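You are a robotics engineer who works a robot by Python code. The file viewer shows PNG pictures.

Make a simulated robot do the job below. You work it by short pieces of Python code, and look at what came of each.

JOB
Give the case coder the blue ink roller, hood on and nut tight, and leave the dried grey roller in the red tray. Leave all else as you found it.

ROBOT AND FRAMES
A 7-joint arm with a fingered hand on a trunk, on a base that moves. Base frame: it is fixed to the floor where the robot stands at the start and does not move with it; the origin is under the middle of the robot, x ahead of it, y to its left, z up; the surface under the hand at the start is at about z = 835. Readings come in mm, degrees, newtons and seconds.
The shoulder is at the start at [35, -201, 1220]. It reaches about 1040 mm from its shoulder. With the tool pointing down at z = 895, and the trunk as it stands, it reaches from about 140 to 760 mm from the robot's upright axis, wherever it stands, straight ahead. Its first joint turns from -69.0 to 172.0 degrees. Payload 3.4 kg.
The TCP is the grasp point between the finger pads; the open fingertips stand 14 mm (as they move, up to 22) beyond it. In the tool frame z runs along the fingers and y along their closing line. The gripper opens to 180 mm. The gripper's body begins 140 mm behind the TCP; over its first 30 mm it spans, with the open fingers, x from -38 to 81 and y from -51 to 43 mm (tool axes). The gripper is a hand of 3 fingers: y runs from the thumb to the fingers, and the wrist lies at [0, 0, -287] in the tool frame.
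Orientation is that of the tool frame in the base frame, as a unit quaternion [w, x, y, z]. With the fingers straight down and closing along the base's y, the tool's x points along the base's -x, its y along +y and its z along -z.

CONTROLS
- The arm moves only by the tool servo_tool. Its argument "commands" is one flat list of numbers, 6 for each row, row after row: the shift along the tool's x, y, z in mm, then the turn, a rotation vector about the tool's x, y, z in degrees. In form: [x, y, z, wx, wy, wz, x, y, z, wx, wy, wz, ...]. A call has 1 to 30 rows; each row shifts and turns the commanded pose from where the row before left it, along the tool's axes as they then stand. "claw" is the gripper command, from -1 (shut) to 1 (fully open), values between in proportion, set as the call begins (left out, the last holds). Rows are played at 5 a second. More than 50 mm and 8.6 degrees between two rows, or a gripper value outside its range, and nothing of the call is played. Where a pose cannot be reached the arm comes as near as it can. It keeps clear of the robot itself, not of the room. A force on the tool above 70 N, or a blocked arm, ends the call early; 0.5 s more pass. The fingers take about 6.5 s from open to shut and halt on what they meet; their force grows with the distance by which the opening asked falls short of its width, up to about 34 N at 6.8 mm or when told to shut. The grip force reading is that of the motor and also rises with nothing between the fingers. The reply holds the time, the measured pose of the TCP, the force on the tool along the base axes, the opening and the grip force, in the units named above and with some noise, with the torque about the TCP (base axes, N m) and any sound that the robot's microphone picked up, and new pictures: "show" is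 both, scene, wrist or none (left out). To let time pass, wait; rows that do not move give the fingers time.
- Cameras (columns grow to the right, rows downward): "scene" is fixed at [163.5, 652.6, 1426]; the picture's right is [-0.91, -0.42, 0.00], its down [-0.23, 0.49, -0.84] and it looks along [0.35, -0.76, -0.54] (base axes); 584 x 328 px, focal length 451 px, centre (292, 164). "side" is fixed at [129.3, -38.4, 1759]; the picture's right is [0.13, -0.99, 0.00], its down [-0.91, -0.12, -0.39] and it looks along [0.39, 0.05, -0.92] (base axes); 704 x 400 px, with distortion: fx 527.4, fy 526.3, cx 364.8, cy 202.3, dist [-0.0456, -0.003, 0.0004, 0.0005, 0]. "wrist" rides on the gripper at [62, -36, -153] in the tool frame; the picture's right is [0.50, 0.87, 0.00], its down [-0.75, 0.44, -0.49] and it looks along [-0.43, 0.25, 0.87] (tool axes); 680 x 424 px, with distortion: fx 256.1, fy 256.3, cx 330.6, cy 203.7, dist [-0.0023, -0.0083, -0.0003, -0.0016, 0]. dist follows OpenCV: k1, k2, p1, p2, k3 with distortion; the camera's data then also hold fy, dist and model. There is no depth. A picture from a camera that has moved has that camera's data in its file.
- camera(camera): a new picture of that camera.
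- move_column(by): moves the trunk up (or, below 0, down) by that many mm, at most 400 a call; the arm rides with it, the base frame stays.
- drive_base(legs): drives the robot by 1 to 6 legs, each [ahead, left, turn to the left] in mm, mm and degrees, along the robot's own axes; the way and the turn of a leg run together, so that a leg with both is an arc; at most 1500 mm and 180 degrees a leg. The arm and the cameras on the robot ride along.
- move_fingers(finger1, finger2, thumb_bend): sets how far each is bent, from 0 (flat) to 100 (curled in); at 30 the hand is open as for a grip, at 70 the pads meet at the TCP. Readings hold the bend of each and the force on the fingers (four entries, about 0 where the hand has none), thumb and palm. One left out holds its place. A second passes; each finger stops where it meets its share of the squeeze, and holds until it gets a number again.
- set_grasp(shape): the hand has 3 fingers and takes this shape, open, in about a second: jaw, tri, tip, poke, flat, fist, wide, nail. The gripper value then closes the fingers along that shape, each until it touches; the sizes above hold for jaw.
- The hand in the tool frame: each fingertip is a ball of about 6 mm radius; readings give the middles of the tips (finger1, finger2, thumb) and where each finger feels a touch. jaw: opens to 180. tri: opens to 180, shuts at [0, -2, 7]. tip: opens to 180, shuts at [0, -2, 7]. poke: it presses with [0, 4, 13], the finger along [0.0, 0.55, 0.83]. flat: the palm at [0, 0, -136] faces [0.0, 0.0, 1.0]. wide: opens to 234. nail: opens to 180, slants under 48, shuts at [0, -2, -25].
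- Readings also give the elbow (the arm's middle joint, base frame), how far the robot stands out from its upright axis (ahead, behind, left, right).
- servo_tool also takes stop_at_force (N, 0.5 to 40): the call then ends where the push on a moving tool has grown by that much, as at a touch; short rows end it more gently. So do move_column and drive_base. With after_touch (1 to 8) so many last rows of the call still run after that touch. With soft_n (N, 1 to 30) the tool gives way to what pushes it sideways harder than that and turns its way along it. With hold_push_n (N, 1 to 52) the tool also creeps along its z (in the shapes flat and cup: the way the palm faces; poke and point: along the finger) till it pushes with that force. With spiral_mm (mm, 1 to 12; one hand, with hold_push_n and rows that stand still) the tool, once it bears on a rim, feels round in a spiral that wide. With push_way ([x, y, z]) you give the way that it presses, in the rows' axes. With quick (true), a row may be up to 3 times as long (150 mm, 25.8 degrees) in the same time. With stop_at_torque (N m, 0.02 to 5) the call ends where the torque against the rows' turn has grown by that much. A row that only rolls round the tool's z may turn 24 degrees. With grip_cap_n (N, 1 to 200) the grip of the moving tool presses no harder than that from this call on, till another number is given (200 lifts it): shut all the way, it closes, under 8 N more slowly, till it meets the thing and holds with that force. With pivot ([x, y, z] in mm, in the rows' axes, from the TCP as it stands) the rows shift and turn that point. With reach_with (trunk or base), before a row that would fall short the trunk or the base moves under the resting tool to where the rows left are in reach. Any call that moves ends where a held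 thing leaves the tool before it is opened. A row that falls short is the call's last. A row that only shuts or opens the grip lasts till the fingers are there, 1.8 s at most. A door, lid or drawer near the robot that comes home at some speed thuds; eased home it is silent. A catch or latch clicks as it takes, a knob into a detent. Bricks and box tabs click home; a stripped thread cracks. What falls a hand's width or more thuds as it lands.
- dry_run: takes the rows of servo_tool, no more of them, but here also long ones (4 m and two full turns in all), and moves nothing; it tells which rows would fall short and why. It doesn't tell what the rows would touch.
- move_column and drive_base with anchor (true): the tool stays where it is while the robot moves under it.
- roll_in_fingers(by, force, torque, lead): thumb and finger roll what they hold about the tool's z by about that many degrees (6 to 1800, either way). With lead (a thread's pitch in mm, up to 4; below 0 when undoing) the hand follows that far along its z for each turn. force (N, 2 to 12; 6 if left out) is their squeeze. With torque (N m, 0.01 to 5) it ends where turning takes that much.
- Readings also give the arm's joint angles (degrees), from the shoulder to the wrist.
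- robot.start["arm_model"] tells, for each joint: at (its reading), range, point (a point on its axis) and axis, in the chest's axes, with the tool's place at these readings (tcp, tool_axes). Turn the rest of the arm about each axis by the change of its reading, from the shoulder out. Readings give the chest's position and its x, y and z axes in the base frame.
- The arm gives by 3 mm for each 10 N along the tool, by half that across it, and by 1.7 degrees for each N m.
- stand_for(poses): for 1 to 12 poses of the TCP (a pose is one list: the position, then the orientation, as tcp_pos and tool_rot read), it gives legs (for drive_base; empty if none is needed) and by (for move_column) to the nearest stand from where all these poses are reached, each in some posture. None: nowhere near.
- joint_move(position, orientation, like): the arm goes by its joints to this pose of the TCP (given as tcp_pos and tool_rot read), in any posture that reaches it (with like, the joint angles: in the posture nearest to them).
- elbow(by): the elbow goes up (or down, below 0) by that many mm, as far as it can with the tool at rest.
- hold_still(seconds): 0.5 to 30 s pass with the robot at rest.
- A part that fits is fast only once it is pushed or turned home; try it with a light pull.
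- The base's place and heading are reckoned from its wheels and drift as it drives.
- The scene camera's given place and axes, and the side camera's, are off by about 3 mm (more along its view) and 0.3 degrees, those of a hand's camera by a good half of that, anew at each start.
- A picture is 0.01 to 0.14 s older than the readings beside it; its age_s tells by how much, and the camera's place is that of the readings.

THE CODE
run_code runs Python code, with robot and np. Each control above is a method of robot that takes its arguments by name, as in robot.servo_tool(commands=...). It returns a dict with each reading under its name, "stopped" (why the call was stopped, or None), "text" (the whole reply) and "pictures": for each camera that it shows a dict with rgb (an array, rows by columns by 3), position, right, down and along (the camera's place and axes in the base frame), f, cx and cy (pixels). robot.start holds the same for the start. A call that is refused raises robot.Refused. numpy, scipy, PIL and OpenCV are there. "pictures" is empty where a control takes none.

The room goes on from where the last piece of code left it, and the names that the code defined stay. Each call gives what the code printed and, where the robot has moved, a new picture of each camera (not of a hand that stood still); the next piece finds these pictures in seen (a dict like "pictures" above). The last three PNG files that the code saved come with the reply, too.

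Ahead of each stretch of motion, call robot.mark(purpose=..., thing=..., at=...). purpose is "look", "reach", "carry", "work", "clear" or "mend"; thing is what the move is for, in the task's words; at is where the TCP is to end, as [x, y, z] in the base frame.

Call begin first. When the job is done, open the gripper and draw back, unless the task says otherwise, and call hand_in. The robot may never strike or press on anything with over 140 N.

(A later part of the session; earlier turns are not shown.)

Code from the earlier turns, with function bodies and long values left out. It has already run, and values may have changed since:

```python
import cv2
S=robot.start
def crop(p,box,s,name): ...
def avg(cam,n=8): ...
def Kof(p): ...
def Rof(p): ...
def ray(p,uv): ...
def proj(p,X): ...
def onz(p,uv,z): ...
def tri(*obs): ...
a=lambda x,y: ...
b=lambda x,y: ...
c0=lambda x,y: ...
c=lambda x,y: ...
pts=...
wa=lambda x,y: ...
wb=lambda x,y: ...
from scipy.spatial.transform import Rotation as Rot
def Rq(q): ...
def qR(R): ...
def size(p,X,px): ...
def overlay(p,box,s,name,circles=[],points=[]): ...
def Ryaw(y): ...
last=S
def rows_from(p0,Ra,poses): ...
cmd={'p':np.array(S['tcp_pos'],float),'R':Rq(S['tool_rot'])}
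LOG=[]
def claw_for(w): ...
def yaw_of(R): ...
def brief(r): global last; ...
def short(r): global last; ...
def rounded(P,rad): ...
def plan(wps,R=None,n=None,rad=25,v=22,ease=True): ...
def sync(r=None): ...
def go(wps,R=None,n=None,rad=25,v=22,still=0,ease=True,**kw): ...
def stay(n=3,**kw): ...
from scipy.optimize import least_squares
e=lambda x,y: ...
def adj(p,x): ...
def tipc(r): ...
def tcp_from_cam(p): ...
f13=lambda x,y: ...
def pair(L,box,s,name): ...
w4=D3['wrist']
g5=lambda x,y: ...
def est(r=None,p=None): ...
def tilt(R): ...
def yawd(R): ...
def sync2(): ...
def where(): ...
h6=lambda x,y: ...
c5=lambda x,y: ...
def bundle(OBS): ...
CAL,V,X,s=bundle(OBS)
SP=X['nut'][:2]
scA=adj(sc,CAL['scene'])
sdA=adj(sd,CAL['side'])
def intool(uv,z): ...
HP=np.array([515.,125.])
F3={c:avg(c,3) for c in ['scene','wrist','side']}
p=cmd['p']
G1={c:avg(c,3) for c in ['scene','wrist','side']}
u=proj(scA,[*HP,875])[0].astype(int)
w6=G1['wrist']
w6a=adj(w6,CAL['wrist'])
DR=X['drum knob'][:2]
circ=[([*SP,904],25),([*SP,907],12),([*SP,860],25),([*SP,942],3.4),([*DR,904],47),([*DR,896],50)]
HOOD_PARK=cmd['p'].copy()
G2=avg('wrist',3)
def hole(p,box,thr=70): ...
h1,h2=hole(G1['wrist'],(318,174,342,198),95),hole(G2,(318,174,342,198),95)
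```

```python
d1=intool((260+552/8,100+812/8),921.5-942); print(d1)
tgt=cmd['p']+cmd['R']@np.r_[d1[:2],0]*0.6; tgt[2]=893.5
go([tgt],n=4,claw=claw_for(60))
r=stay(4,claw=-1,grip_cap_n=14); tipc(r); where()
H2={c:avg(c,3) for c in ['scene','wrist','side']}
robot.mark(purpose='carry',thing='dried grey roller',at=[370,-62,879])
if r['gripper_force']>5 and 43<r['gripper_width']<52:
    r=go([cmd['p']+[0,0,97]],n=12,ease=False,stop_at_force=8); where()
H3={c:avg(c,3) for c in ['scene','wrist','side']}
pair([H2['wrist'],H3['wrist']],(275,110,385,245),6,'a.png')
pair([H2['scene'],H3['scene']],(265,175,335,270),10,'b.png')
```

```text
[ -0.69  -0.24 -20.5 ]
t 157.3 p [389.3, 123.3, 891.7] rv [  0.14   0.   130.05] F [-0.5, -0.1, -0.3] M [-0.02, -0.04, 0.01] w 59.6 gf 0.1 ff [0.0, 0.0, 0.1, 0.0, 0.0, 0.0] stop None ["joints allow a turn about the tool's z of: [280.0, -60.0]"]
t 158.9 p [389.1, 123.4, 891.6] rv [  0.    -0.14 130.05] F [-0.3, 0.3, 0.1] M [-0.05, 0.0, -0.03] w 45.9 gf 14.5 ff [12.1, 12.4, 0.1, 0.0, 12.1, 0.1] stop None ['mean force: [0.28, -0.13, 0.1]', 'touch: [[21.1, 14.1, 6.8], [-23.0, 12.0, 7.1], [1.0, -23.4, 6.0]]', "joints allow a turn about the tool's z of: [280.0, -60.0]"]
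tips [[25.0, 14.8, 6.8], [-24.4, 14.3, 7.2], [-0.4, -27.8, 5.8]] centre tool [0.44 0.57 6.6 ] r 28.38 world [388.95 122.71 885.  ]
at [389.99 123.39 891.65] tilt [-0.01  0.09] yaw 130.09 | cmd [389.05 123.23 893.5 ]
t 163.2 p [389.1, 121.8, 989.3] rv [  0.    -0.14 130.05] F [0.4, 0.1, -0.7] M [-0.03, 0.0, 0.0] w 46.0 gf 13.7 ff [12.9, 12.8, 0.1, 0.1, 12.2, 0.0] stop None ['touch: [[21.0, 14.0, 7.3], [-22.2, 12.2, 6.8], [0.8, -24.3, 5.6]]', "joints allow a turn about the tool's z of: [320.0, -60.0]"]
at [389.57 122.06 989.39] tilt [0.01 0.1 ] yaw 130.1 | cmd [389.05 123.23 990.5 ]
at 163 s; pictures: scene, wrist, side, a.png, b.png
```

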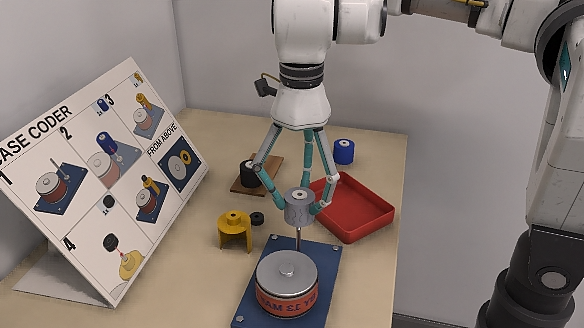

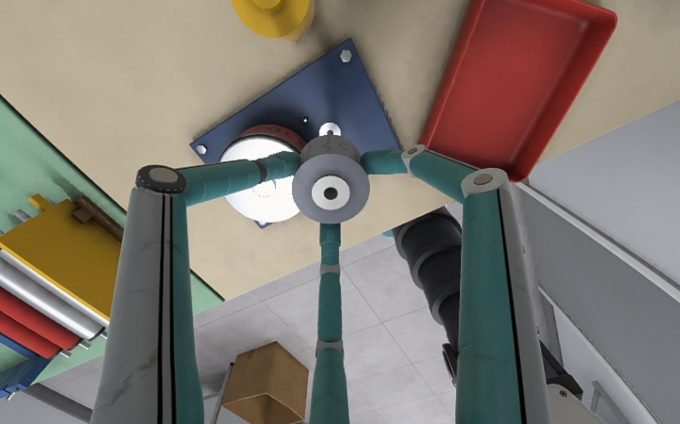

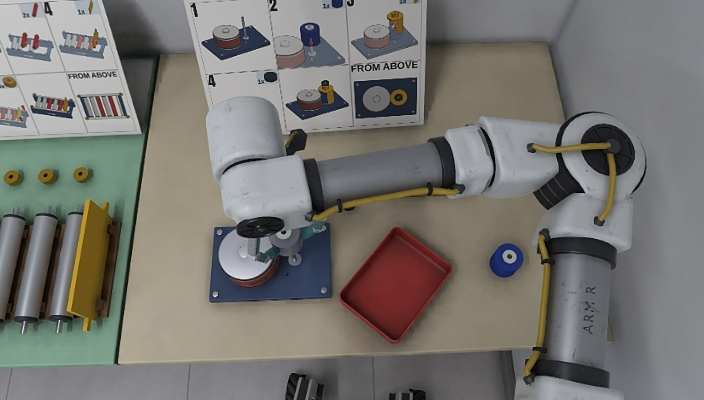

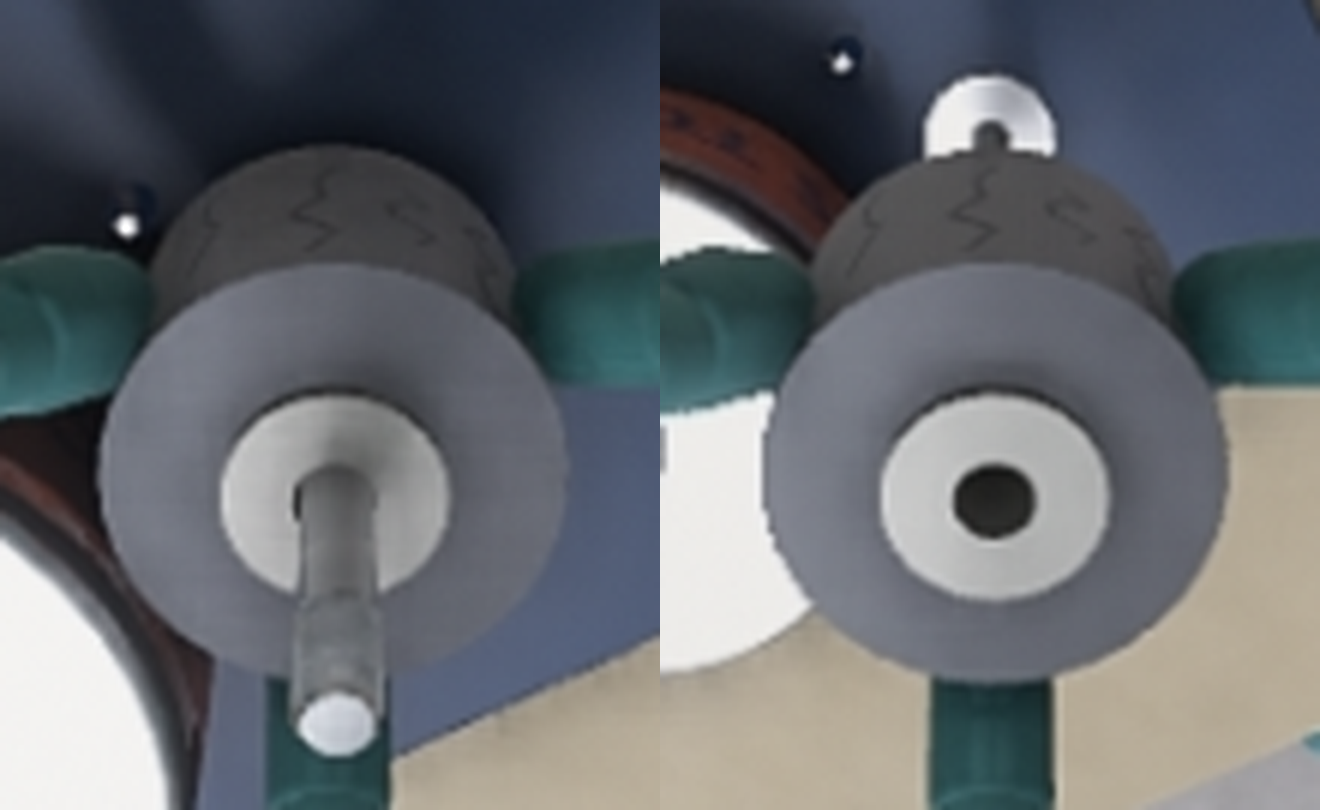

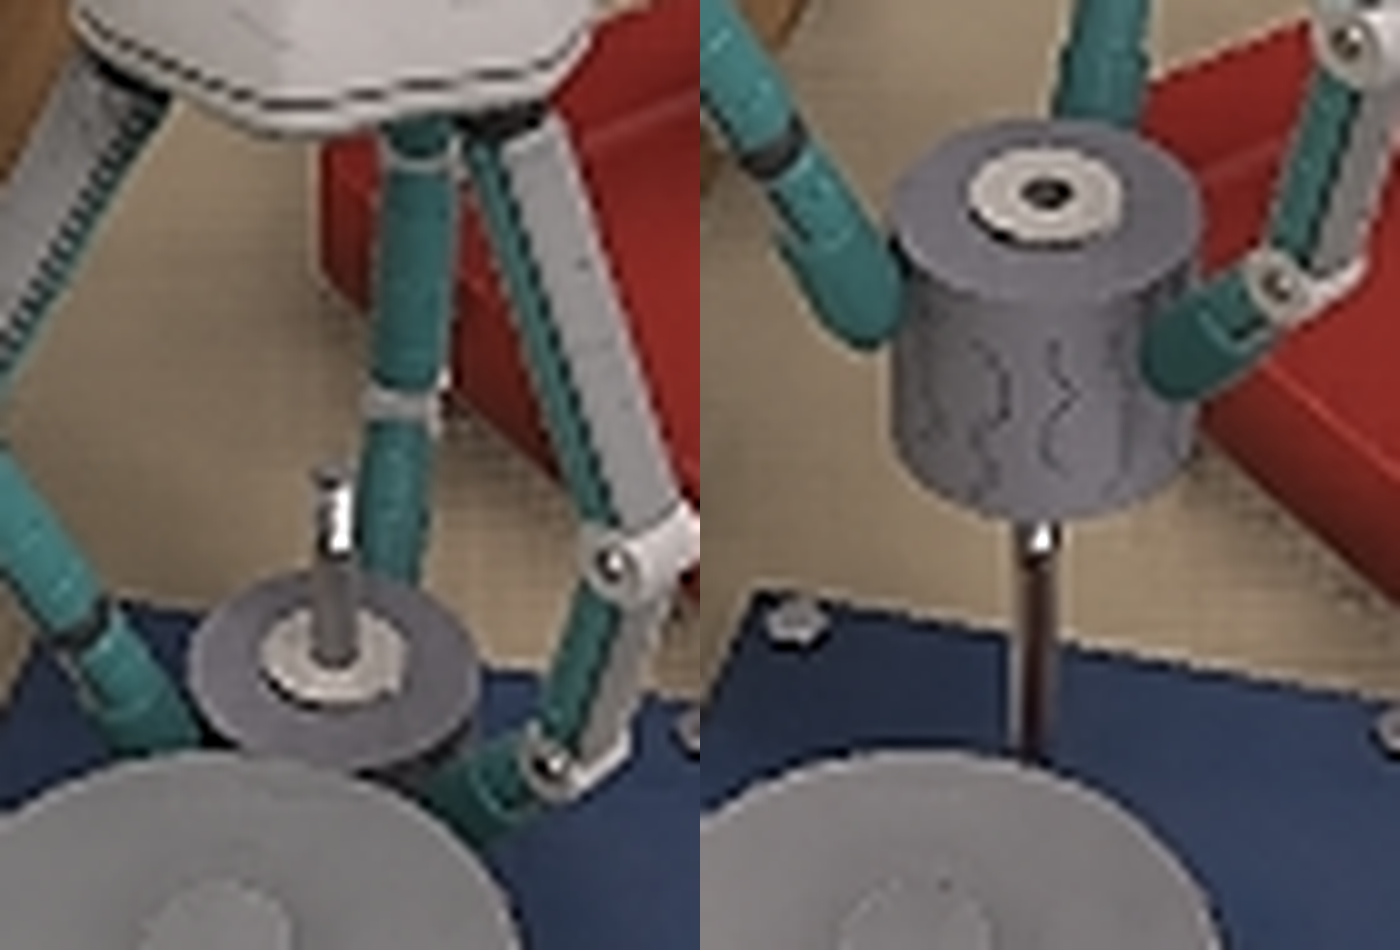

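```python
TR=np.mean([tri((scA,pts[k][0]),(sdA,pts[k][1]))[0] for k in pts if k.startswith('tray')],0); print(TR)
p=cmd['p']
go([[p[0],p[1],1004],[*TR[:2],985],[*TR[:2],889]],Ryaw(110),n=15,rad=[20,70]); where()
r=go([[*TR[:2],872]],n=10,ease=False,stop_at_force=2.5); where()
I1={c:avg(c,3) for c in ['scene','wrist','side']}
u=proj(scA,[*TR[:2],860])[0].astype(int); crop(I1['scene'],(u[0]-55,u[1]-50,u[0]+55,u[1]+45),10,'b.png')
```

```text
[367.23 -61.36 869.97]
t 166.8 p [367.1, -50.3, 891.0] rv [ -0.4    0.   110.52] F [-0.2, 0.1, -0.4] M [0.0, 0.0, 0.0] w 45.8 gf 13.9 ff [13.7, 13.4, 0.0, 0.0, 11.5, 0.0] stop None ['touch: [[20.3, 14.5, 6.7], [-23.0, 12.4, 7.0], [1.2, -23.8, 5.7]]', "joints allow a turn about the tool's z of: [270.0, -70.0]", 'the forearm leant on something, up to 59 N', 'hardest press of base, trunk or arm so far: 55 N']
at [367.71 -50.57 891.03] tilt [ 0.24 -0.19] yaw 110.6 | cmd [367.23 -61.36 889.  ]
t 169.2 p [365.3, -49.9, 881.7] rv [ -0.67  -0.27 110.87] F [-0.5, -0.6, -1.1] M [-0.01, -0.01, 0.0] w 46.2 gf 14.0 ff [13.8, 13.7, 0.0, 0.1, 11.8, 0.0] stop stopped in row 10: the force on the tool changed by as much as was asked; the commanded pose now lies on the row's line, as far along as the tool got ['touch: [[20.9, 14.5, 6.1], [-21.7, 11.6, 6.9], [1.3, -24.0, 5.8]]', "joints allow a turn about the tool's z of: [270.0, -70.0]", 'the forearm leant on something, up to 64 N', 'hardest press of base, trunk or arm so far: 61 N', "stopped in row 10: the force on the tool changed by as much as was asked; the commanded pose now lies on the row's line, as far along as the tool got"]
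at [365.8  -49.74 881.7 ] tilt [ 0.59 -0.15] yaw 110.88 | cmd [367.23 -61.36 872.  ]
at 169 s; hardest press of base, trunk or arm so far: 61 N; pictures: scene, wrist, side, b.png
```

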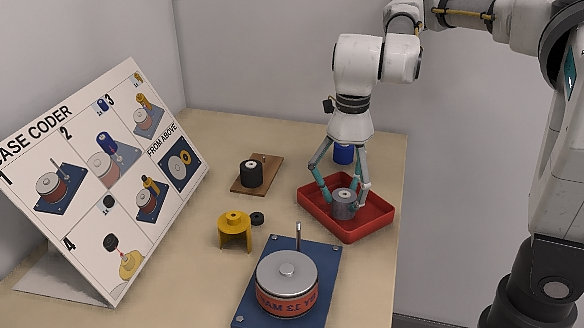

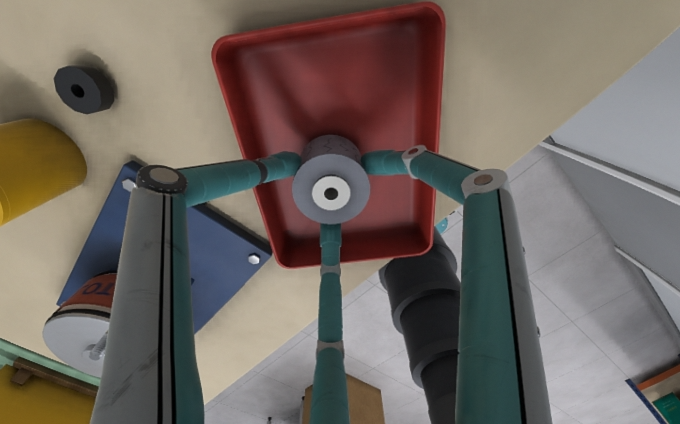

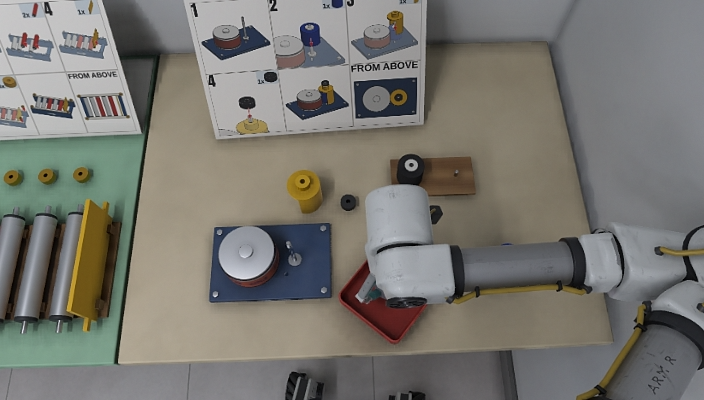

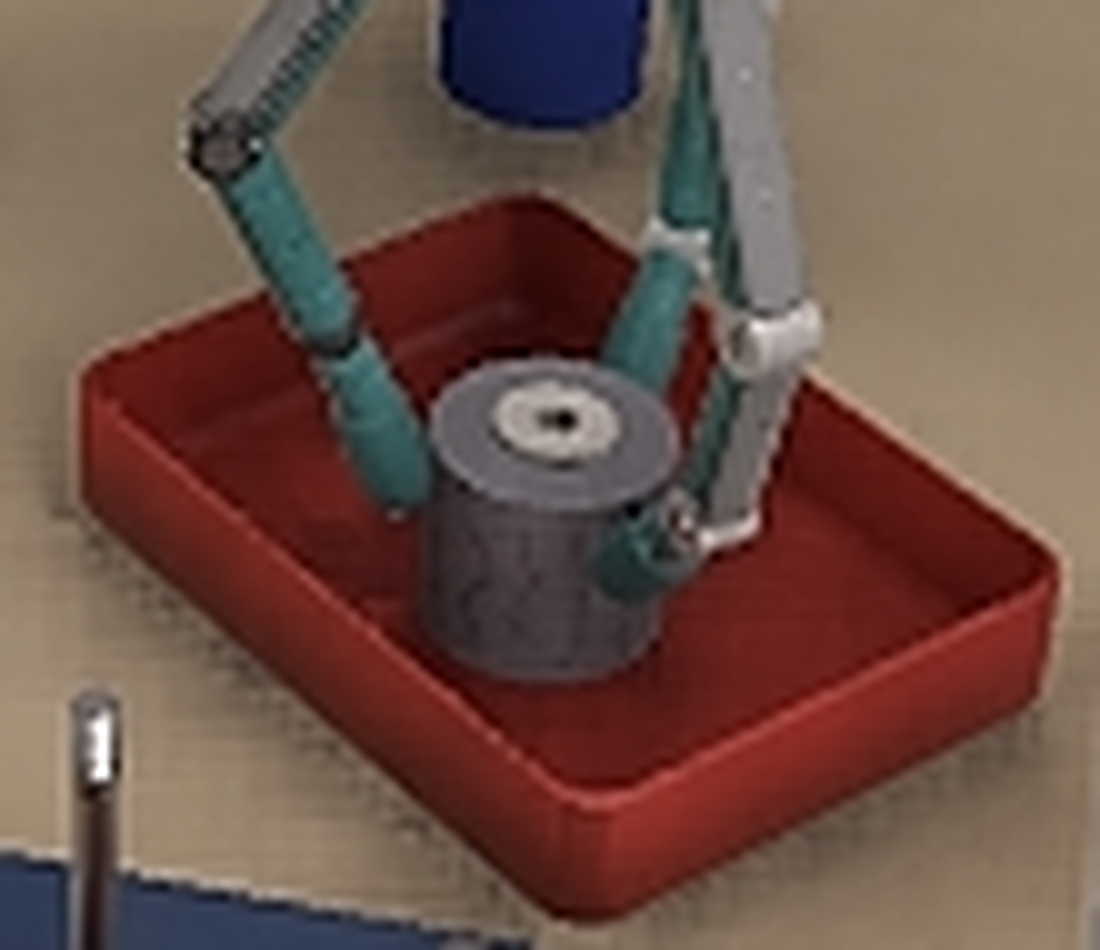

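```python
print(last['text'])
for l in LOG: print(l['t'],l['tcp_pos'],l['elbow'],l['stands out'],l['joint angles'],l['chest position'])
for uv in [(549,42),(575,160),(590,230),(612,342)]: print('table edge',onz(sdA,uv,835))
for uv in [(186,108),(408,135)]: print('table edge scene',onz(scA,uv,835))
for uv in [(503,353),(508,399),(513,353),(519,399)]: print('floor',onz(sdA,uv,0),onz(sdA,uv,80))
crop(I1['side'],(470,0,704,400),3,'a.png')
crop(I1['scene'],(160,0,584,200),3,'b.png')
```

```text
t: 169.2
tcp_pos: [365.3, -49.9, 881.7]
tool_rot: [-0.002, 0.823, -0.567, 0.005]
ft_force: [-0.5, -0.6, -1.1]
moment: [-0.01, -0.01, 0.0]
gripper_width: 46.2
gripper_force: 14.0
shape: tip
bend: [60.0, 60.0, 60.0]
finger forces: [13.8, 13.7, 0.0, 0.1, 11.8, 0.0]
fingertips: [[25.0, 14.8, 6.8], [-23.9, 14.8, 6.7], [-0.4, -27.8, 5.8]]
touch: [[20.9, 14.5, 6.1], [-21.7, 11.6, 6.9], [1.3, -24.0, 5.8]]
joint angles: [83.6, 42.1, -92.5, 143.3, 78.4, -89.7, -99.5]
elbow: [335.7, -434.8, 1169.0]
joints allow a turn about the tool's z of: [270.0, -70.0]
the forearm leant on something, up to 64 N
trunk travel left (down, up): [-329.0, 213.0]
robot x, y, heading: [2.3, 0.9, -0.0]
stands out: [444.0, 261.0, 239.0, 486.0]
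chest position: [13.1, 20.0, 1223.9]
chest axes: [[0.9988, -0.0013, -0.0485], [0.0005, 0.9999, -0.0169], [0.0485, 0.0168, 0.9987]]
hardest press of base, trunk or arm so far: 61 N
stopped in row 10: the force on the tool changed by as much as was asked; the commanded pose now lies on the row's line, as far along as the tool got
0.9 [576.9, -129.6, 943.3] [351.4, -381.1, 1087.6] [670.0, 256.0, 239.0, 466.0] [67.3, 31.7, -55.0, 107.7, 73.8, -115.4, -24.4] [18.4, -3.3, 1220.0]
5.9 [389.4, 125.5, 976.7] [421.3, -234.0, 1206.2] [491.0, 256.0, 239.0, 309.0] [90.3, 9.5, -80.6, 120.7, 92.2, -99.4, 11.2] [18.6, -2.1, 1220.9]
7.4 [391.4, 123.0, 940.6] [418.3, -241.0, 1184.6] [491.0, 256.0, 239.0, 314.0] [87.1, 10.7, -83.8, 121.3, 87.7, -97.1, 10.2] [18.7, -2.3, 1220.9]
9.2 [391.9, 121.6, 940.1] [418.3, -241.0, 1184.6] [491.0, 256.0, 239.0, 315.0] [87.0, 10.7, -83.8, 121.3, 87.6, -97.1, 10.1] [19.4, -3.1, 1221.3]
10.4 [390.6, 123.0, 940.4] [421.0, -237.5, 1185.8] [493.0, 256.0, 239.0, 312.0] [87.2, 10.2, -84.0, 121.2, 87.7, -97.4, 2.8] [19.8, -3.1, 1221.8]
11.7 [391.6, 124.5, 940.6] [417.6, -237.0, 1185.4] [493.0, 256.0, 239.0, 312.0] [87.3, 10.3, -84.1, 121.3, 87.7, -97.2, -13.3] [19.8, -2.7, 1221.8]
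13.3 [389.0, 124.0, 943.6] [417.2, -236.7, 1185.7] [492.0, 256.0, 239.0, 311.0] [87.1, 10.1, -83.6, 121.3, 87.9, -97.8, 10.5] [19.4, -2.2, 1221.1]
14.9 [389.4, 124.1, 942.9] [418.8, -241.0, 1186.5] [491.0, 256.0, 239.0, 312.0] [87.1, 10.3, -83.5, 121.4, 88.0, -97.8, 10.5] [18.5, -1.8, 1222.1]
46.1 [388.2, 122.0, 944.5] [417.8, -242.2, 1180.3] [491.0, 256.0, 239.0, 314.0] [86.1, 10.4, -82.5, 121.9, 87.3, -99.0, 10.8] [18.3, -2.5, 1221.9]
113.0 [389.5, 121.8, 948.6] [418.1, -242.5, 1187.2] [490.0, 256.0, 239.0, 315.0] [87.1, 10.8, -82.8, 121.4, 88.7, -97.9, -148.9] [17.7, -2.0, 1222.9]
128.6 [389.8, 123.7, 953.8] [413.9, -241.4, 1186.7] [490.0, 256.0, 239.0, 315.0] [86.5, 10.5, -81.4, 121.2, 88.8, -99.1, -148.9] [17.8, -1.9, 1222.9]
129.7 [389.7, 123.0, 965.3] [415.6, -239.0, 1201.1] [490.0, 256.0, 239.0, 315.0] [88.9, 10.7, -81.7, 121.1, 90.9, -98.0, -148.8] [18.6, -1.8, 1224.5]
132.8 [515.6, 45.0, 861.7] [400.5, -304.2, 1146.0] [611.0, 256.0, 239.0, 367.0] [81.1, 20.3, -87.8, 108.3, 78.7, -91.6, -132.5] [19.8, -2.0, 1222.1]
134.8 [515.8, 45.1, 850.2] [397.9, -305.5, 1141.0] [610.0, 256.0, 239.0, 366.0] [80.2, 20.2, -88.5, 108.0, 77.6, -90.9, -132.6] [19.4, -2.1, 1222.1]
136.4 [516.3, 45.0, 850.2] [397.9, -305.5, 1141.0] [611.0, 256.0, 239.0, 366.0] [80.2, 20.2, -88.5, 107.9, 77.6, -90.9, -132.7] [19.7, -2.1, 1222.2]
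140.3 [388.7, 121.4, 936.2] [417.7, -242.3, 1182.9] [491.0, 256.0, 239.0, 314.0] [86.5, 10.7, -84.2, 121.9, 87.0, -97.3, -109.5] [19.0, -2.5, 1220.9]
141.4 [387.9, 122.0, 929.2] [417.8, -239.6, 1178.9] [491.0, 256.0, 239.0, 313.0] [86.0, 10.6, -84.8, 121.7, 86.1, -96.9, -109.5] [19.0, -2.5, 1220.9]
143.0 [388.1, 122.0, 929.0] [417.8, -239.6, 1178.9] [491.0, 256.0, 239.0, 313.0] [86.0, 10.6, -84.8, 121.7, 86.1, -96.9, -109.5] [19.2, -2.4, 1220.9]
145.2 [388.0, 123.4, 970.3] [419.3, -240.0, 1199.9] [491.0, 256.0, 239.0, 313.0] [89.1, 10.2, -80.9, 121.6, 91.1, -99.2, -109.0] [19.0, -2.4, 1220.9]
149.2 [514.5, 123.8, 925.4] [420.5, -231.2, 1214.9] [610.0, 256.0, 239.0, 287.0] [91.3, 9.3, -89.5, 100.6, 88.4, -90.6, -128.9] [19.6, -2.0, 1222.0]
151.4 [514.8, 124.4, 917.6] [416.3, -231.9, 1210.0] [610.0, 256.0, 239.0, 286.0] [90.6, 9.3, -90.0, 100.5, 87.5, -90.0, -128.9] [19.3, -2.1, 1222.0]
152.9 [514.8, 124.5, 917.4] [421.5, -230.0, 1207.4] [610.0, 256.0, 239.0, 286.0] [90.6, 9.3, -90.0, 100.5, 87.5, -90.0, -128.9] [19.5, -2.0, 1222.0]
156.2 [389.0, 122.4, 921.4] [420.2, -244.6, 1206.9] [490.0, 256.0, 239.0, 312.0] [90.6, 11.1, -90.1, 121.7, 87.7, -90.8, -109.5] [19.0, -2.0, 1221.8]
157.3 [389.3, 123.3, 891.7] [418.6, -240.3, 1188.3] [491.0, 256.0, 239.0, 313.0] [88.3, 10.9, -92.9, 121.1, 84.1, -89.2, -109.7] [19.1, -2.0, 1221.8]
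158.9 [389.1, 123.4, 891.6] [418.6, -240.3, 1188.3] [491.0, 256.0, 239.0, 313.0] [88.3, 10.9, -92.9, 121.2, 84.0, -89.2, -109.7] [19.1, -2.0, 1221.8]
163.2 [389.1, 121.8, 989.3] [417.9, -241.6, 1248.4] [491.0, 256.0, 239.0, 315.0] [96.2, 10.9, -83.7, 121.1, 96.3, -94.3, -109.5] [19.1, -2.0, 1221.7]
166.8 [367.1, -50.3, 891.0] [335.1, -437.5, 1177.8] [447.0, 260.0, 239.0, 485.0] [84.8, 42.5, -91.4, 143.8, 80.5, -90.1, -99.3] [18.0, 21.0, 1221.9]
169.2 [365.3, -49.9, 881.7] [335.7, -434.8, 1169.0] [444.0, 261.0, 239.0, 486.0] [83.6, 42.1, -92.5, 143.3, 78.4, -89.7, -99.5] [13.1, 20.0, 1223.9]
table edge [ 963.74 -341.56  835.  ]
table edge [ 670.21 -389.93  835.  ]
table edge [ 523.04 -414.36  835.  ]
table edge [ 317.73 -446.3   835.  ]
table edge scene [ 959.71 -337.22  835.  ]
table edge scene [ 316.36 -447.48  835.  ]
floor [ 408.4  -455.35    0.  ] [ 395.69 -436.4    80.  ]
floor [ 267.58 -476.17    0.  ] [ 261.26 -456.27   80.  ]
floor [ 412.48 -487.86    0.  ] [ 399.58 -467.43   80.  ]
floor [ 271.84 -510.88    0.  ] [ 265.34 -489.41   80.  ]
at 169 s; hardest press of base, trunk or arm so far: 61 N; pictures: a.png, b.png
```

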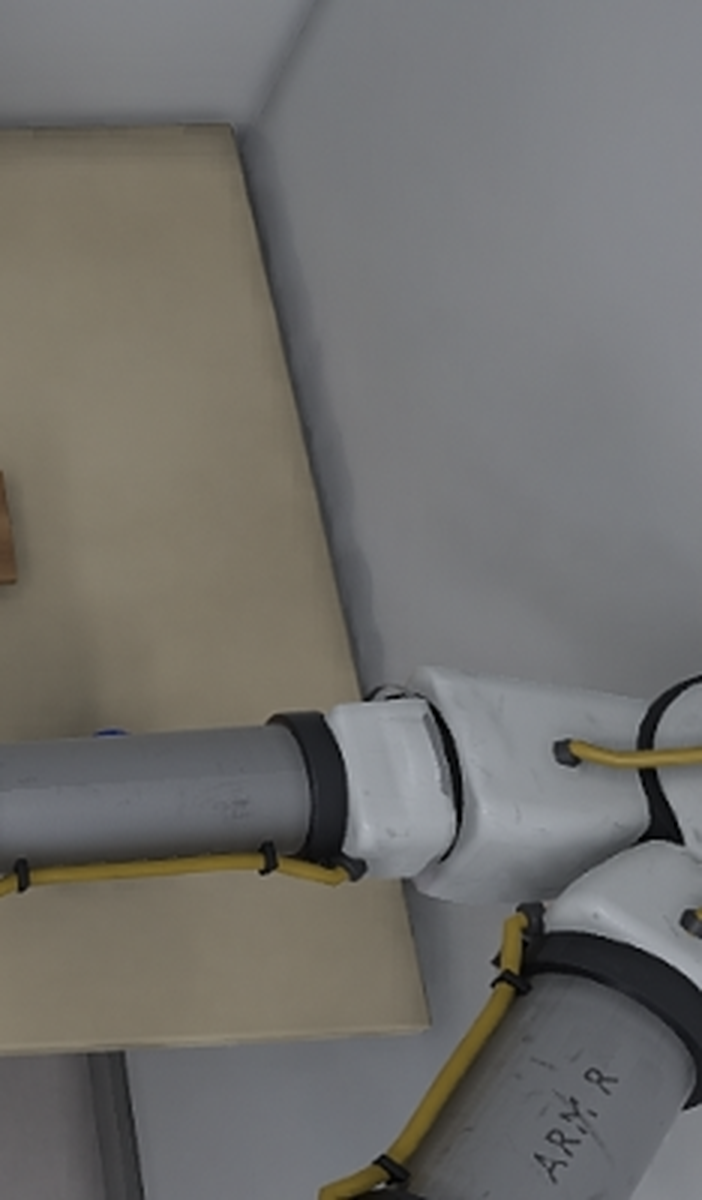

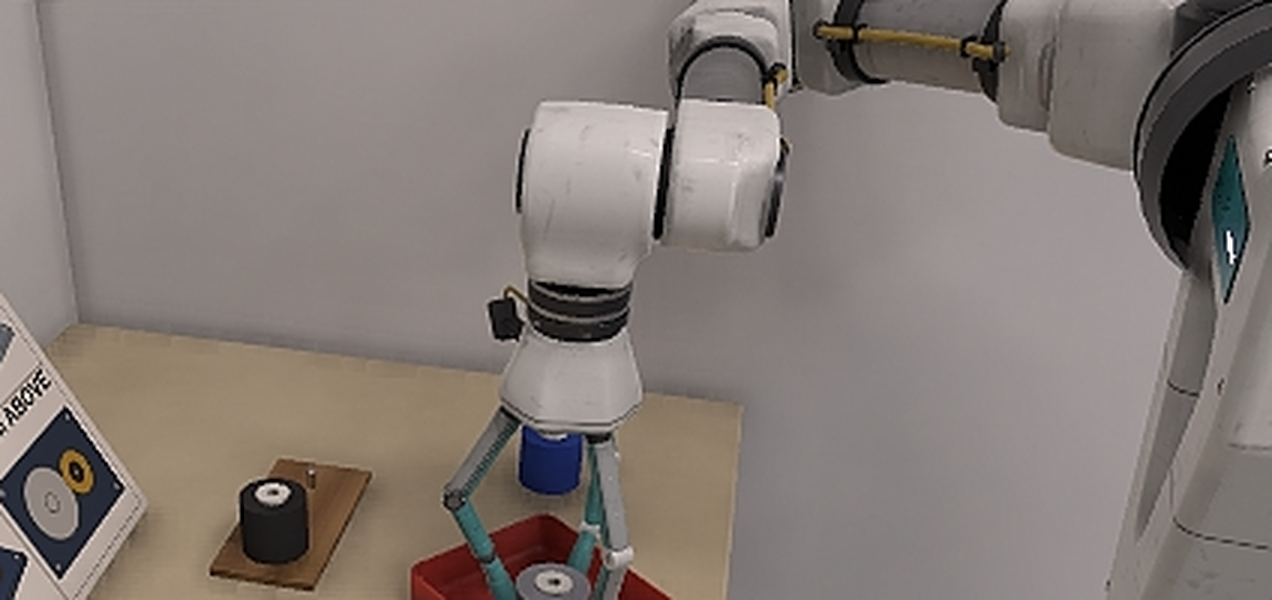

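```python
AM=S['arm_model']; q0=np.array(AM['at']); AP=np.array(AM['point']); AX=np.array(AM['axis']); AX/=np.linalg.norm(AX,axis=1)[:,None]
RNG=np.array(AM['range']); T0=np.array(AM['tcp']); TA=np.array(AM['tool_axes']).T
CH_P=np.array([19.1,-2.0,1221.8]); CH_R=np.array(LOG[-3]['chest axes']).T
def fk(q,cp=CH_P,cr=CH_R):
    R=np.eye(3);t=np.zeros(3);P_=[]
    for i in range(7):
        P_.append(R@AP[i]+t)
        Ri=Rot.from_rotvec(AX[i]*np.radians(q[i]-q0[i])).as_matrix()
        t=R@(AP[i]-Ri@AP[i])+t; R=R@Ri
    return cp+cr@(R@T0+t), cr@R@TA, cp+np.array(P_)@cr.T
l=LOG[-3]; t_,R_,J=fk(l['joint angles']); print(t_,l['tcp_pos'],J[3],l['elbow'])
l=LOG[-1]; t_,R_,J=fk(l['joint angles']); print('unloaded',t_,J[3])
WN=np.array([-np.sin(np.radians(9.5)),np.cos(np.radians(9.5))])
def wallgap(el): return float((np.array(el[:2])-[335.7,-435.5])@WN)
def ik(p,R,ez,qs,cp=CH_P):
    def f(q):
        t_,R_,J=fk(q,cp); return np.r_[t_-p,5*Rot.from_matrix(R_@R.T).as_rotvec(degrees=True),0.2*(J[3][2]-ez)]
    s=least_squares(f,qs); return s.x,s.cost,fk(s.x,cp)[2]
for name,p,y,dz in [('tray',[359,-31,890],110,0),('trayc',[367,-61,878],110,0),('trayup',[380,-80,940],105,0),('mid',[410,-170,940],95,0),('blue up',[433.4,-251.5,930],85,0),('blue',[433.4,-251.5,875],85,0),('spindle',[389,123,1000],130,0),('blue+200',[433.4,-251.5,875],85,200)]:
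    print(name)
    for seq in ([1170,1250,1330,1400,1450,1490,1520],[1170,1120,1080,1050]):
        q=np.array(LOG[-1]['joint angles'])
        for ez in seq:
            q,c_,J=ik(np.array(p,float),Ryaw(y),ez,q,CH_P+[0,0,dz])
            ok=np.all((q>RNG[:,0])&(q<RNG[:,1]))
            print('  ',ez,np.round(q).astype(int),'ok' if ok and c_<1 else 'NO',np.round(J[3]),'gap',round(wallgap(J[3])))
```

```text
[386.05 125.43 990.1 ] [389.1, 121.8, 989.3] [ 417.91 -239.9  1248.11] [417.9, -241.6, 1248.4]
unloaded [366.16 -62.18 880.29] [ 337.77 -432.81 1171.65]
tray
   1170 [ 84  36 -91 142  81 -92 -94] ok [ 361. -399. 1170.] gap 31
   1250 [  99   35 -105  142   84  -79  -93] ok [ 368. -392. 1250.] gap 37
   1330 [ 113   30 -119  142   87  -65  -92] ok [ 365. -366. 1330.] gap 63
   1400 [ 125   23 -130  142   90  -51  -91] ok [ 353. -325. 1400.] gap 106
   1450 [ 134   15 -138  142   93  -40  -92] ok [ 336. -278. 1450.] gap 156
   1490 [ 141    6 -144  142   98  -28  -94] ok [ 312. -220. 1490.] gap 217
   1520 [ 149   -7 -148  141  116  -13 -106] NO [ 271. -131. 1520.] gap 311
   1170 [ 84  36 -91 142  81 -92 -94] ok [ 361. -399. 1170.] gap 31
   1120 [  74   35  -81  142   79 -100  -96] ok [ 351. -395. 1120.] gap 37
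   1080 [  66   34  -74  142   77 -107  -97] ok [ 341. -386. 1080.] gap 48
   1050 [  61   32  -69  142   75 -112  -98] ok [ 332. -376. 1050.] gap 60
trayc
   1170 [ 83  41 -92 142  79 -90 -99] ok [ 341. -429. 1170.] gap 6
   1250 [ 100   39 -109  143   82  -77  -97] ok [ 350. -419. 1250.] gap 14
   1330 [ 115   34 -124  143   84  -63  -95] ok [ 352. -390. 1330.] gap 42
   1400 [ 126   26 -136  143   87  -49  -94] ok [ 345. -344. 1400.] gap 88
   1450 [ 134   17 -144  143   89  -37  -94] ok [ 332. -292. 1450.] gap 142
   1490 [ 141    6 -151  143   93  -24  -94] NO [ 311. -226. 1490.] gap 211
   1520 [ 149  -11 -155  141  120   -7 -114] NO [ 269. -112. 1516.] gap 330
   1170 [ 83  41 -92 142  79 -90 -99] ok [ 341. -429. 1170.] gap 6
   1120 [  73   41  -82  142   77  -99 -100] ok [ 331. -425. 1120.] gap 11
   1080 [  65   39  -74  142   75 -105 -102] ok [ 320. -416. 1080.] gap 21
   1050 [  59   37  -68  142   73 -110 -103] ok [ 311. -406. 1050.] gap 33
trayup
   1170 [ 81  44 -77 142  89 -99 -97] ok [ 331. -441. 1170.] gap -5
   1250 [ 99  44 -95 142  92 -86 -97] ok [ 331. -445. 1250.] gap -8
   1330 [ 115   41 -112  142   95  -73  -98] ok [ 325. -430. 1330.] gap 8
   1400 [ 129   35 -125  142   99  -60  -99] ok [ 313. -399. 1400.] gap 40
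   1450 [ 137   29 -134  142  103  -50 -101] ok [ 300. -362. 1450.] gap 78
   1490 [ 144   21 -140  142  108  -41 -105] ok [ 285. -320. 1490.] gap 122
   1520 [ 149   14 -145  142  115  -32 -110] ok [ 269. -273. 1520.] gap 171
   1170 [ 81  44 -77 142  89 -99 -97] ok [ 331. -441. 1170.] gap -5
   1120 [  71   41  -67  142   87 -108  -97] ok [ 328. -429. 1120.] gap 8
   1080 [  64   38  -59  142   85 -115  -98] ok [ 323. -413. 1080.] gap 24
   1050 [  58   35  -53  142   83 -121  -98] NO [ 318. -397. 1050.] gap 41
mid
   1170 [  78   57  -72  141   89  -99 -103] ok [ 265. -504. 1170.] gap -56
   1250 [ 101   58  -98  141   92  -86 -103] ok [ 264. -508. 1250.] gap -60
   1330 [ 122   54 -121  140   96  -73 -104] ok [ 262. -492. 1330.] gap -43
   1400 [ 136   46 -137  140  100  -60 -105] ok [ 259. -458. 1400.] gap -10
   1450 [ 144   38 -147  140  104  -50 -108] ok [ 255. -419. 1450.] gap 30
   1490 [ 149   29 -153  140  110  -41 -111] NO [ 251. -373. 1490.] gap 76
   1520 [ 152   21 -158  139  118  -32 -117] NO [ 247. -322. 1520.] gap 127
   1170 [  78   57  -72  141   89  -99 -103] ok [ 265. -504. 1170.] gap -56
   1120 [  65   53  -58  140   86 -108 -103] ok [ 265. -492. 1120.] gap -44
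   1080 [  56   49  -48  140   84 -115 -104] NO [ 264. -475. 1080.] gap -27
   1050 [  51   45  -42  140   82 -121 -104] NO [ 264. -458. 1050.] gap -10
blue up
   1170 [  72   66  -68  136   87  -98 -107] ok [ 208. -540. 1170.] gap -82
   1250 [ 104   68 -104  136   91  -85 -107] ok [ 209. -542. 1250.] gap -84
   1330 [ 130   61 -134  136   95  -71 -108] ok [ 212. -524. 1330.] gap -67
   1400 [ 143   51 -151  136  100  -58 -109] NO [ 218. -488. 1400.] gap -32
   1450 [ 149   42 -159  136  106  -48 -112] NO [ 224. -446. 1450.] gap 8
   1490 [ 152   32 -166  135  113  -38 -117] NO [ 232. -395. 1490.] gap 58
   1520 [ 153   21 -170  134  126  -29 -126] NO [ 241. -331. 1520.] gap 118
   1170 [  72   66  -68  136   87  -98 -107] ok [ 208. -540. 1170.] gap -82
   1120 [  57   62  -50  136   84 -106 -108] ok [ 209. -528. 1120.] gap -70
   1080 [  48   57  -39  136   81 -114 -109] ok [ 211. -512. 1080.] gap -54
   1050 [  42   53  -32  136   79 -119 -110] NO [ 213. -495. 1050.] gap -38
blue
   1170 [  74   67  -80  135   80  -90 -108] ok [ 206. -541. 1170.] gap -83
   1250 [ 106   66 -116  135   84  -76 -106] ok [ 218. -537. 1250.] gap -81
   1330 [ 128   57 -142  135   88  -62 -105] ok [ 233. -512. 1330.] gap -58
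   1400 [ 138   46 -158  135   93  -48 -105] NO [ 250. -465. 1400.] gap -15
   1450 [ 143   34 -166  135   98  -35 -107] NO [ 265. -408. 1450.] gap 38
   1490 [ 145   20 -173  135  111  -21 -114] NO [ 283. -324. 1490.] gap 118
   1520 [ 145    7 -176  132  142  -13 -139] NO [ 296. -245. 1502.] gap 194
   1170 [  74   67  -80  135   80  -90 -108] ok [ 206. -541. 1170.] gap -83
   1120 [  56   64  -60  135   77  -98 -109] ok [ 199. -533. 1120.] gap -74
   1080 [  45   60  -47  135   74 -105 -111] ok [ 195. -520. 1080.] gap -60
   1050 [  39   56  -39  135   72 -110 -112] ok [ 192. -506. 1050.] gap -46
spindle
   1170 [  84    9  -72  121   91 -109 -109] ok [ 417. -225. 1170.] gap 194
   1250 [  96   11  -82  121   97  -95 -110] ok [ 417. -243. 1250.] gap 177
   1330 [ 109   11  -93  120  104  -82 -112] ok [ 403. -243. 1330.] gap 179
   1400 [ 121    9 -103  120  112  -70 -116] ok [ 376. -227. 1400.] gap 199
   1450 [ 131    5 -111  119  119  -60 -121] ok [ 346. -204. 1450.] gap 226
   1490 [ 139    1 -117  119  128  -52 -127] ok [ 312. -173. 1490.] gap 263
   1520 [ 147   -5 -122  117  140  -45 -137] ok [ 272. -135. 1520.] gap 307
   1170 [  84    9  -72  121   91 -109 -109] ok [ 417. -225. 1170.] gap 194
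   1120 [  75    5  -65  121   86 -118 -109] NO [ 407. -205. 1120.] gap 216
   1080 [  69    2  -60  121   81 -126 -110] NO [ 394. -182. 1080.] gap 241
   1050 [  64   -2  -56  121   77 -133 -112] NO [ 378. -159. 1050.] gap 266
blue+200
   1170 [  21   48  -46  119   46  -92 -124] ok [ 140. -472. 1170.] gap -4
   1250 [  42   58  -74  120   54  -79 -114] ok [ 187. -509. 1250.] gap -48
   1330 [  71   59 -109  120   59  -65 -105] ok [ 238. -514. 1330.] gap -61
   1400 [  93   53 -137  120   62  -50  -97] ok [ 287. -491. 1400.] gap -46
   1450 [ 104   43 -154  120   62  -38  -89] NO [ 324. -453. 1450.] gap -15
   1490 [ 110   33 -167  120   58  -26  -78] NO [ 357. -400. 1490.] gap 32
   1520 [ 113   17 -185  114   15   -5  -27] NO [ 391. -313. 1519.] gap 112
   1170 [  21   48  -46  119   46  -92 -124] ok [ 140. -472. 1170.] gap -4
   1120 [  13   39  -33  118   38 -101 -133] ok [ 114. -426. 1120.] gap 46
   1080 [   8   28  -22  116   29 -108 -143] ok [  97. -368. 1080.] gap 107
   1050 [   6   14  -13  114   16 -113 -156] ok [  89. -288. 1050.] gap 186
at 169 s; hardest press of base, trunk or arm so far: 61 N; pictures: none, as the robot has not moved
```

```python
l=LOG[-1]; t_,R_,J=fk(l['joint angles'],np.array(l['chest position']),np.array(l['chest axes']).T); print('loaded',t_,J[3])
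EC=J[3][:2].copy()
def wallgap(el): return float((np.array(el[:2])-EC)@WN)
for uv in [(118,363),(612,342),(0,367)]: print('table front',onz(sdA,uv,835))
for uv in [(290,375),(323,385),(392,393),(425,392)]: print('wheel',onz(sdA,uv,80))
w4a=adj(w4,CAL['wrist'])
for uv in [(35,273),(100,280),(120,320)]: print('box',onz(w4a,uv,0),onz(w4a,uv,300))
PO=[('tray',[367,-55,880],110),('mid',[405,-160,940],95),('blue',[433.4,-251.5,875],85),('mid2',[411,-65,990],108),('spin hi',[389,123,1030],130),('spin lo',[389,123,892],130),('hood',[515,125,1030],130)]
for dx,dy in [(-50,150),(-50,200),(-100,150),(-100,200),(-100,250),(-150,150),(-150,200),(-60,240),(-200,100)]:
    out=[]
    for name,p,y in PO:
        q,c_,J=ik(np.array(p,float),Ryaw(y),1210+max(0,p[2]-940)*.7,np.array(LOG[-1]['joint angles']),CH_P+[dx,dy,0])
        out.append('%s g%d j2=%d j4=%d'%(name,wallgap(J[3]),q[1],q[3]))
    print(dx,dy,' | '.join(out))
crop(w4,(0,220,680,424),2,'a.png')
crop(H3['wrist'],(150,100,680,424),3,'b.png')
crop(I1['wrist'],(150,100,680,424),3,'c.png')
```

```text
loaded [361.47 -46.72 884.93] [ 331.75 -411.83 1183.09]
table front [170.68 393.85 835.  ]
table front [ 317.73 -446.3   835.  ]
table front [133.   599.17 835.  ]
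wheel [245.01 207.6   80.  ]
wheel [229.67 102.89  80.  ]
wheel [ 234.25 -107.25   80.  ]
wheel [ 249.96 -205.82   80.  ]
box [-1190.01  1465.84     0.  ] [-739.55 1105.61  300.  ]
box [-1109.71  1084.76     0.  ] [-681.16  828.5   300.  ]
box [-1481.41   993.58     0.  ] [-951.45  762.2   300.  ]
-50 150 tray g59 j2=62 j4=138 | mid g39 j2=72 j4=129 | blue g34 j2=76 j4=118 | mid2 g65 j2=60 j4=130 | spin hi g175 j2=33 j4=126 | spin lo g173 j2=34 j4=128 | hood g212 j2=27 j4=103
-50 200 tray g92 j2=69 j4=137 | mid g82 j2=77 j4=127 | blue g80 j2=79 j4=113 | mid2 g99 j2=66 j4=129 | spin hi g186 j2=41 j4=130 | spin lo g184 j2=41 j4=131 | hood g226 j2=33 j4=106
-100 150 tray g79 j2=58 j4=129 | mid g57 j2=66 j4=120 | blue g51 j2=69 j4=108 | mid2 g88 j2=55 j4=121 | spin hi g194 j2=31 j4=118 | spin lo g191 j2=32 j4=119 | hood g244 j2=23 j4=91
-100 200 tray g111 j2=64 j4=129 | mid g99 j2=70 j4=117 | blue g97 j2=72 j4=103 | mid2 g120 j2=61 j4=120 | spin hi g207 j2=38 j4=121 | spin lo g204 j2=39 j4=122 | hood g258 j2=29 j4=94
-100 250 tray g149 j2=70 j4=127 | mid g143 j2=74 j4=114 | blue g143 j2=73 j4=98 | mid2 g157 j2=66 j4=118 | spin hi g224 j2=45 j4=123 | spin lo g221 j2=46 j4=124 | hood g276 j2=34 j4=96
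-150 150 tray g102 j2=53 j4=120 | mid g81 j2=60 j4=110 | blue g75 j2=62 j4=97 | mid2 g114 j2=50 j4=111 | spin hi g217 j2=29 j4=108 | spin lo g214 j2=29 j4=110 | hood g285 j2=17 j4=78
-150 200 tray g133 j2=59 j4=119 | mid g120 j2=64 j4=107 | blue g119 j2=64 j4=93 | mid2 g145 j2=55 j4=110 | spin hi g231 j2=35 j4=111 | spin lo g228 j2=36 j4=113 | hood g298 j2=23 j4=81
-60 240 tray g127 j2=73 j4=134 | mid g122 j2=79 j4=122 | blue g121 j2=79 j4=107 | mid2 g134 j2=69 j4=126 | spin hi g203 j2=46 j4=130 | spin lo g200 j2=47 j4=131 | hood g246 j2=37 j4=105
-200 100 tray g103 j2=43 j4=109 | mid g74 j2=50 j4=101 | blue g65 j2=52 j4=89 | mid2 g118 j2=40 j4=99 | spin hi g236 j2=19 j4=93 | spin lo g232 j2=19 j4=95 | hood g338 j2=3 j4=53
at 169 s; hardest press of base, trunk or arm so far: 61 N; pictures: a.png, b.png, c.png
```

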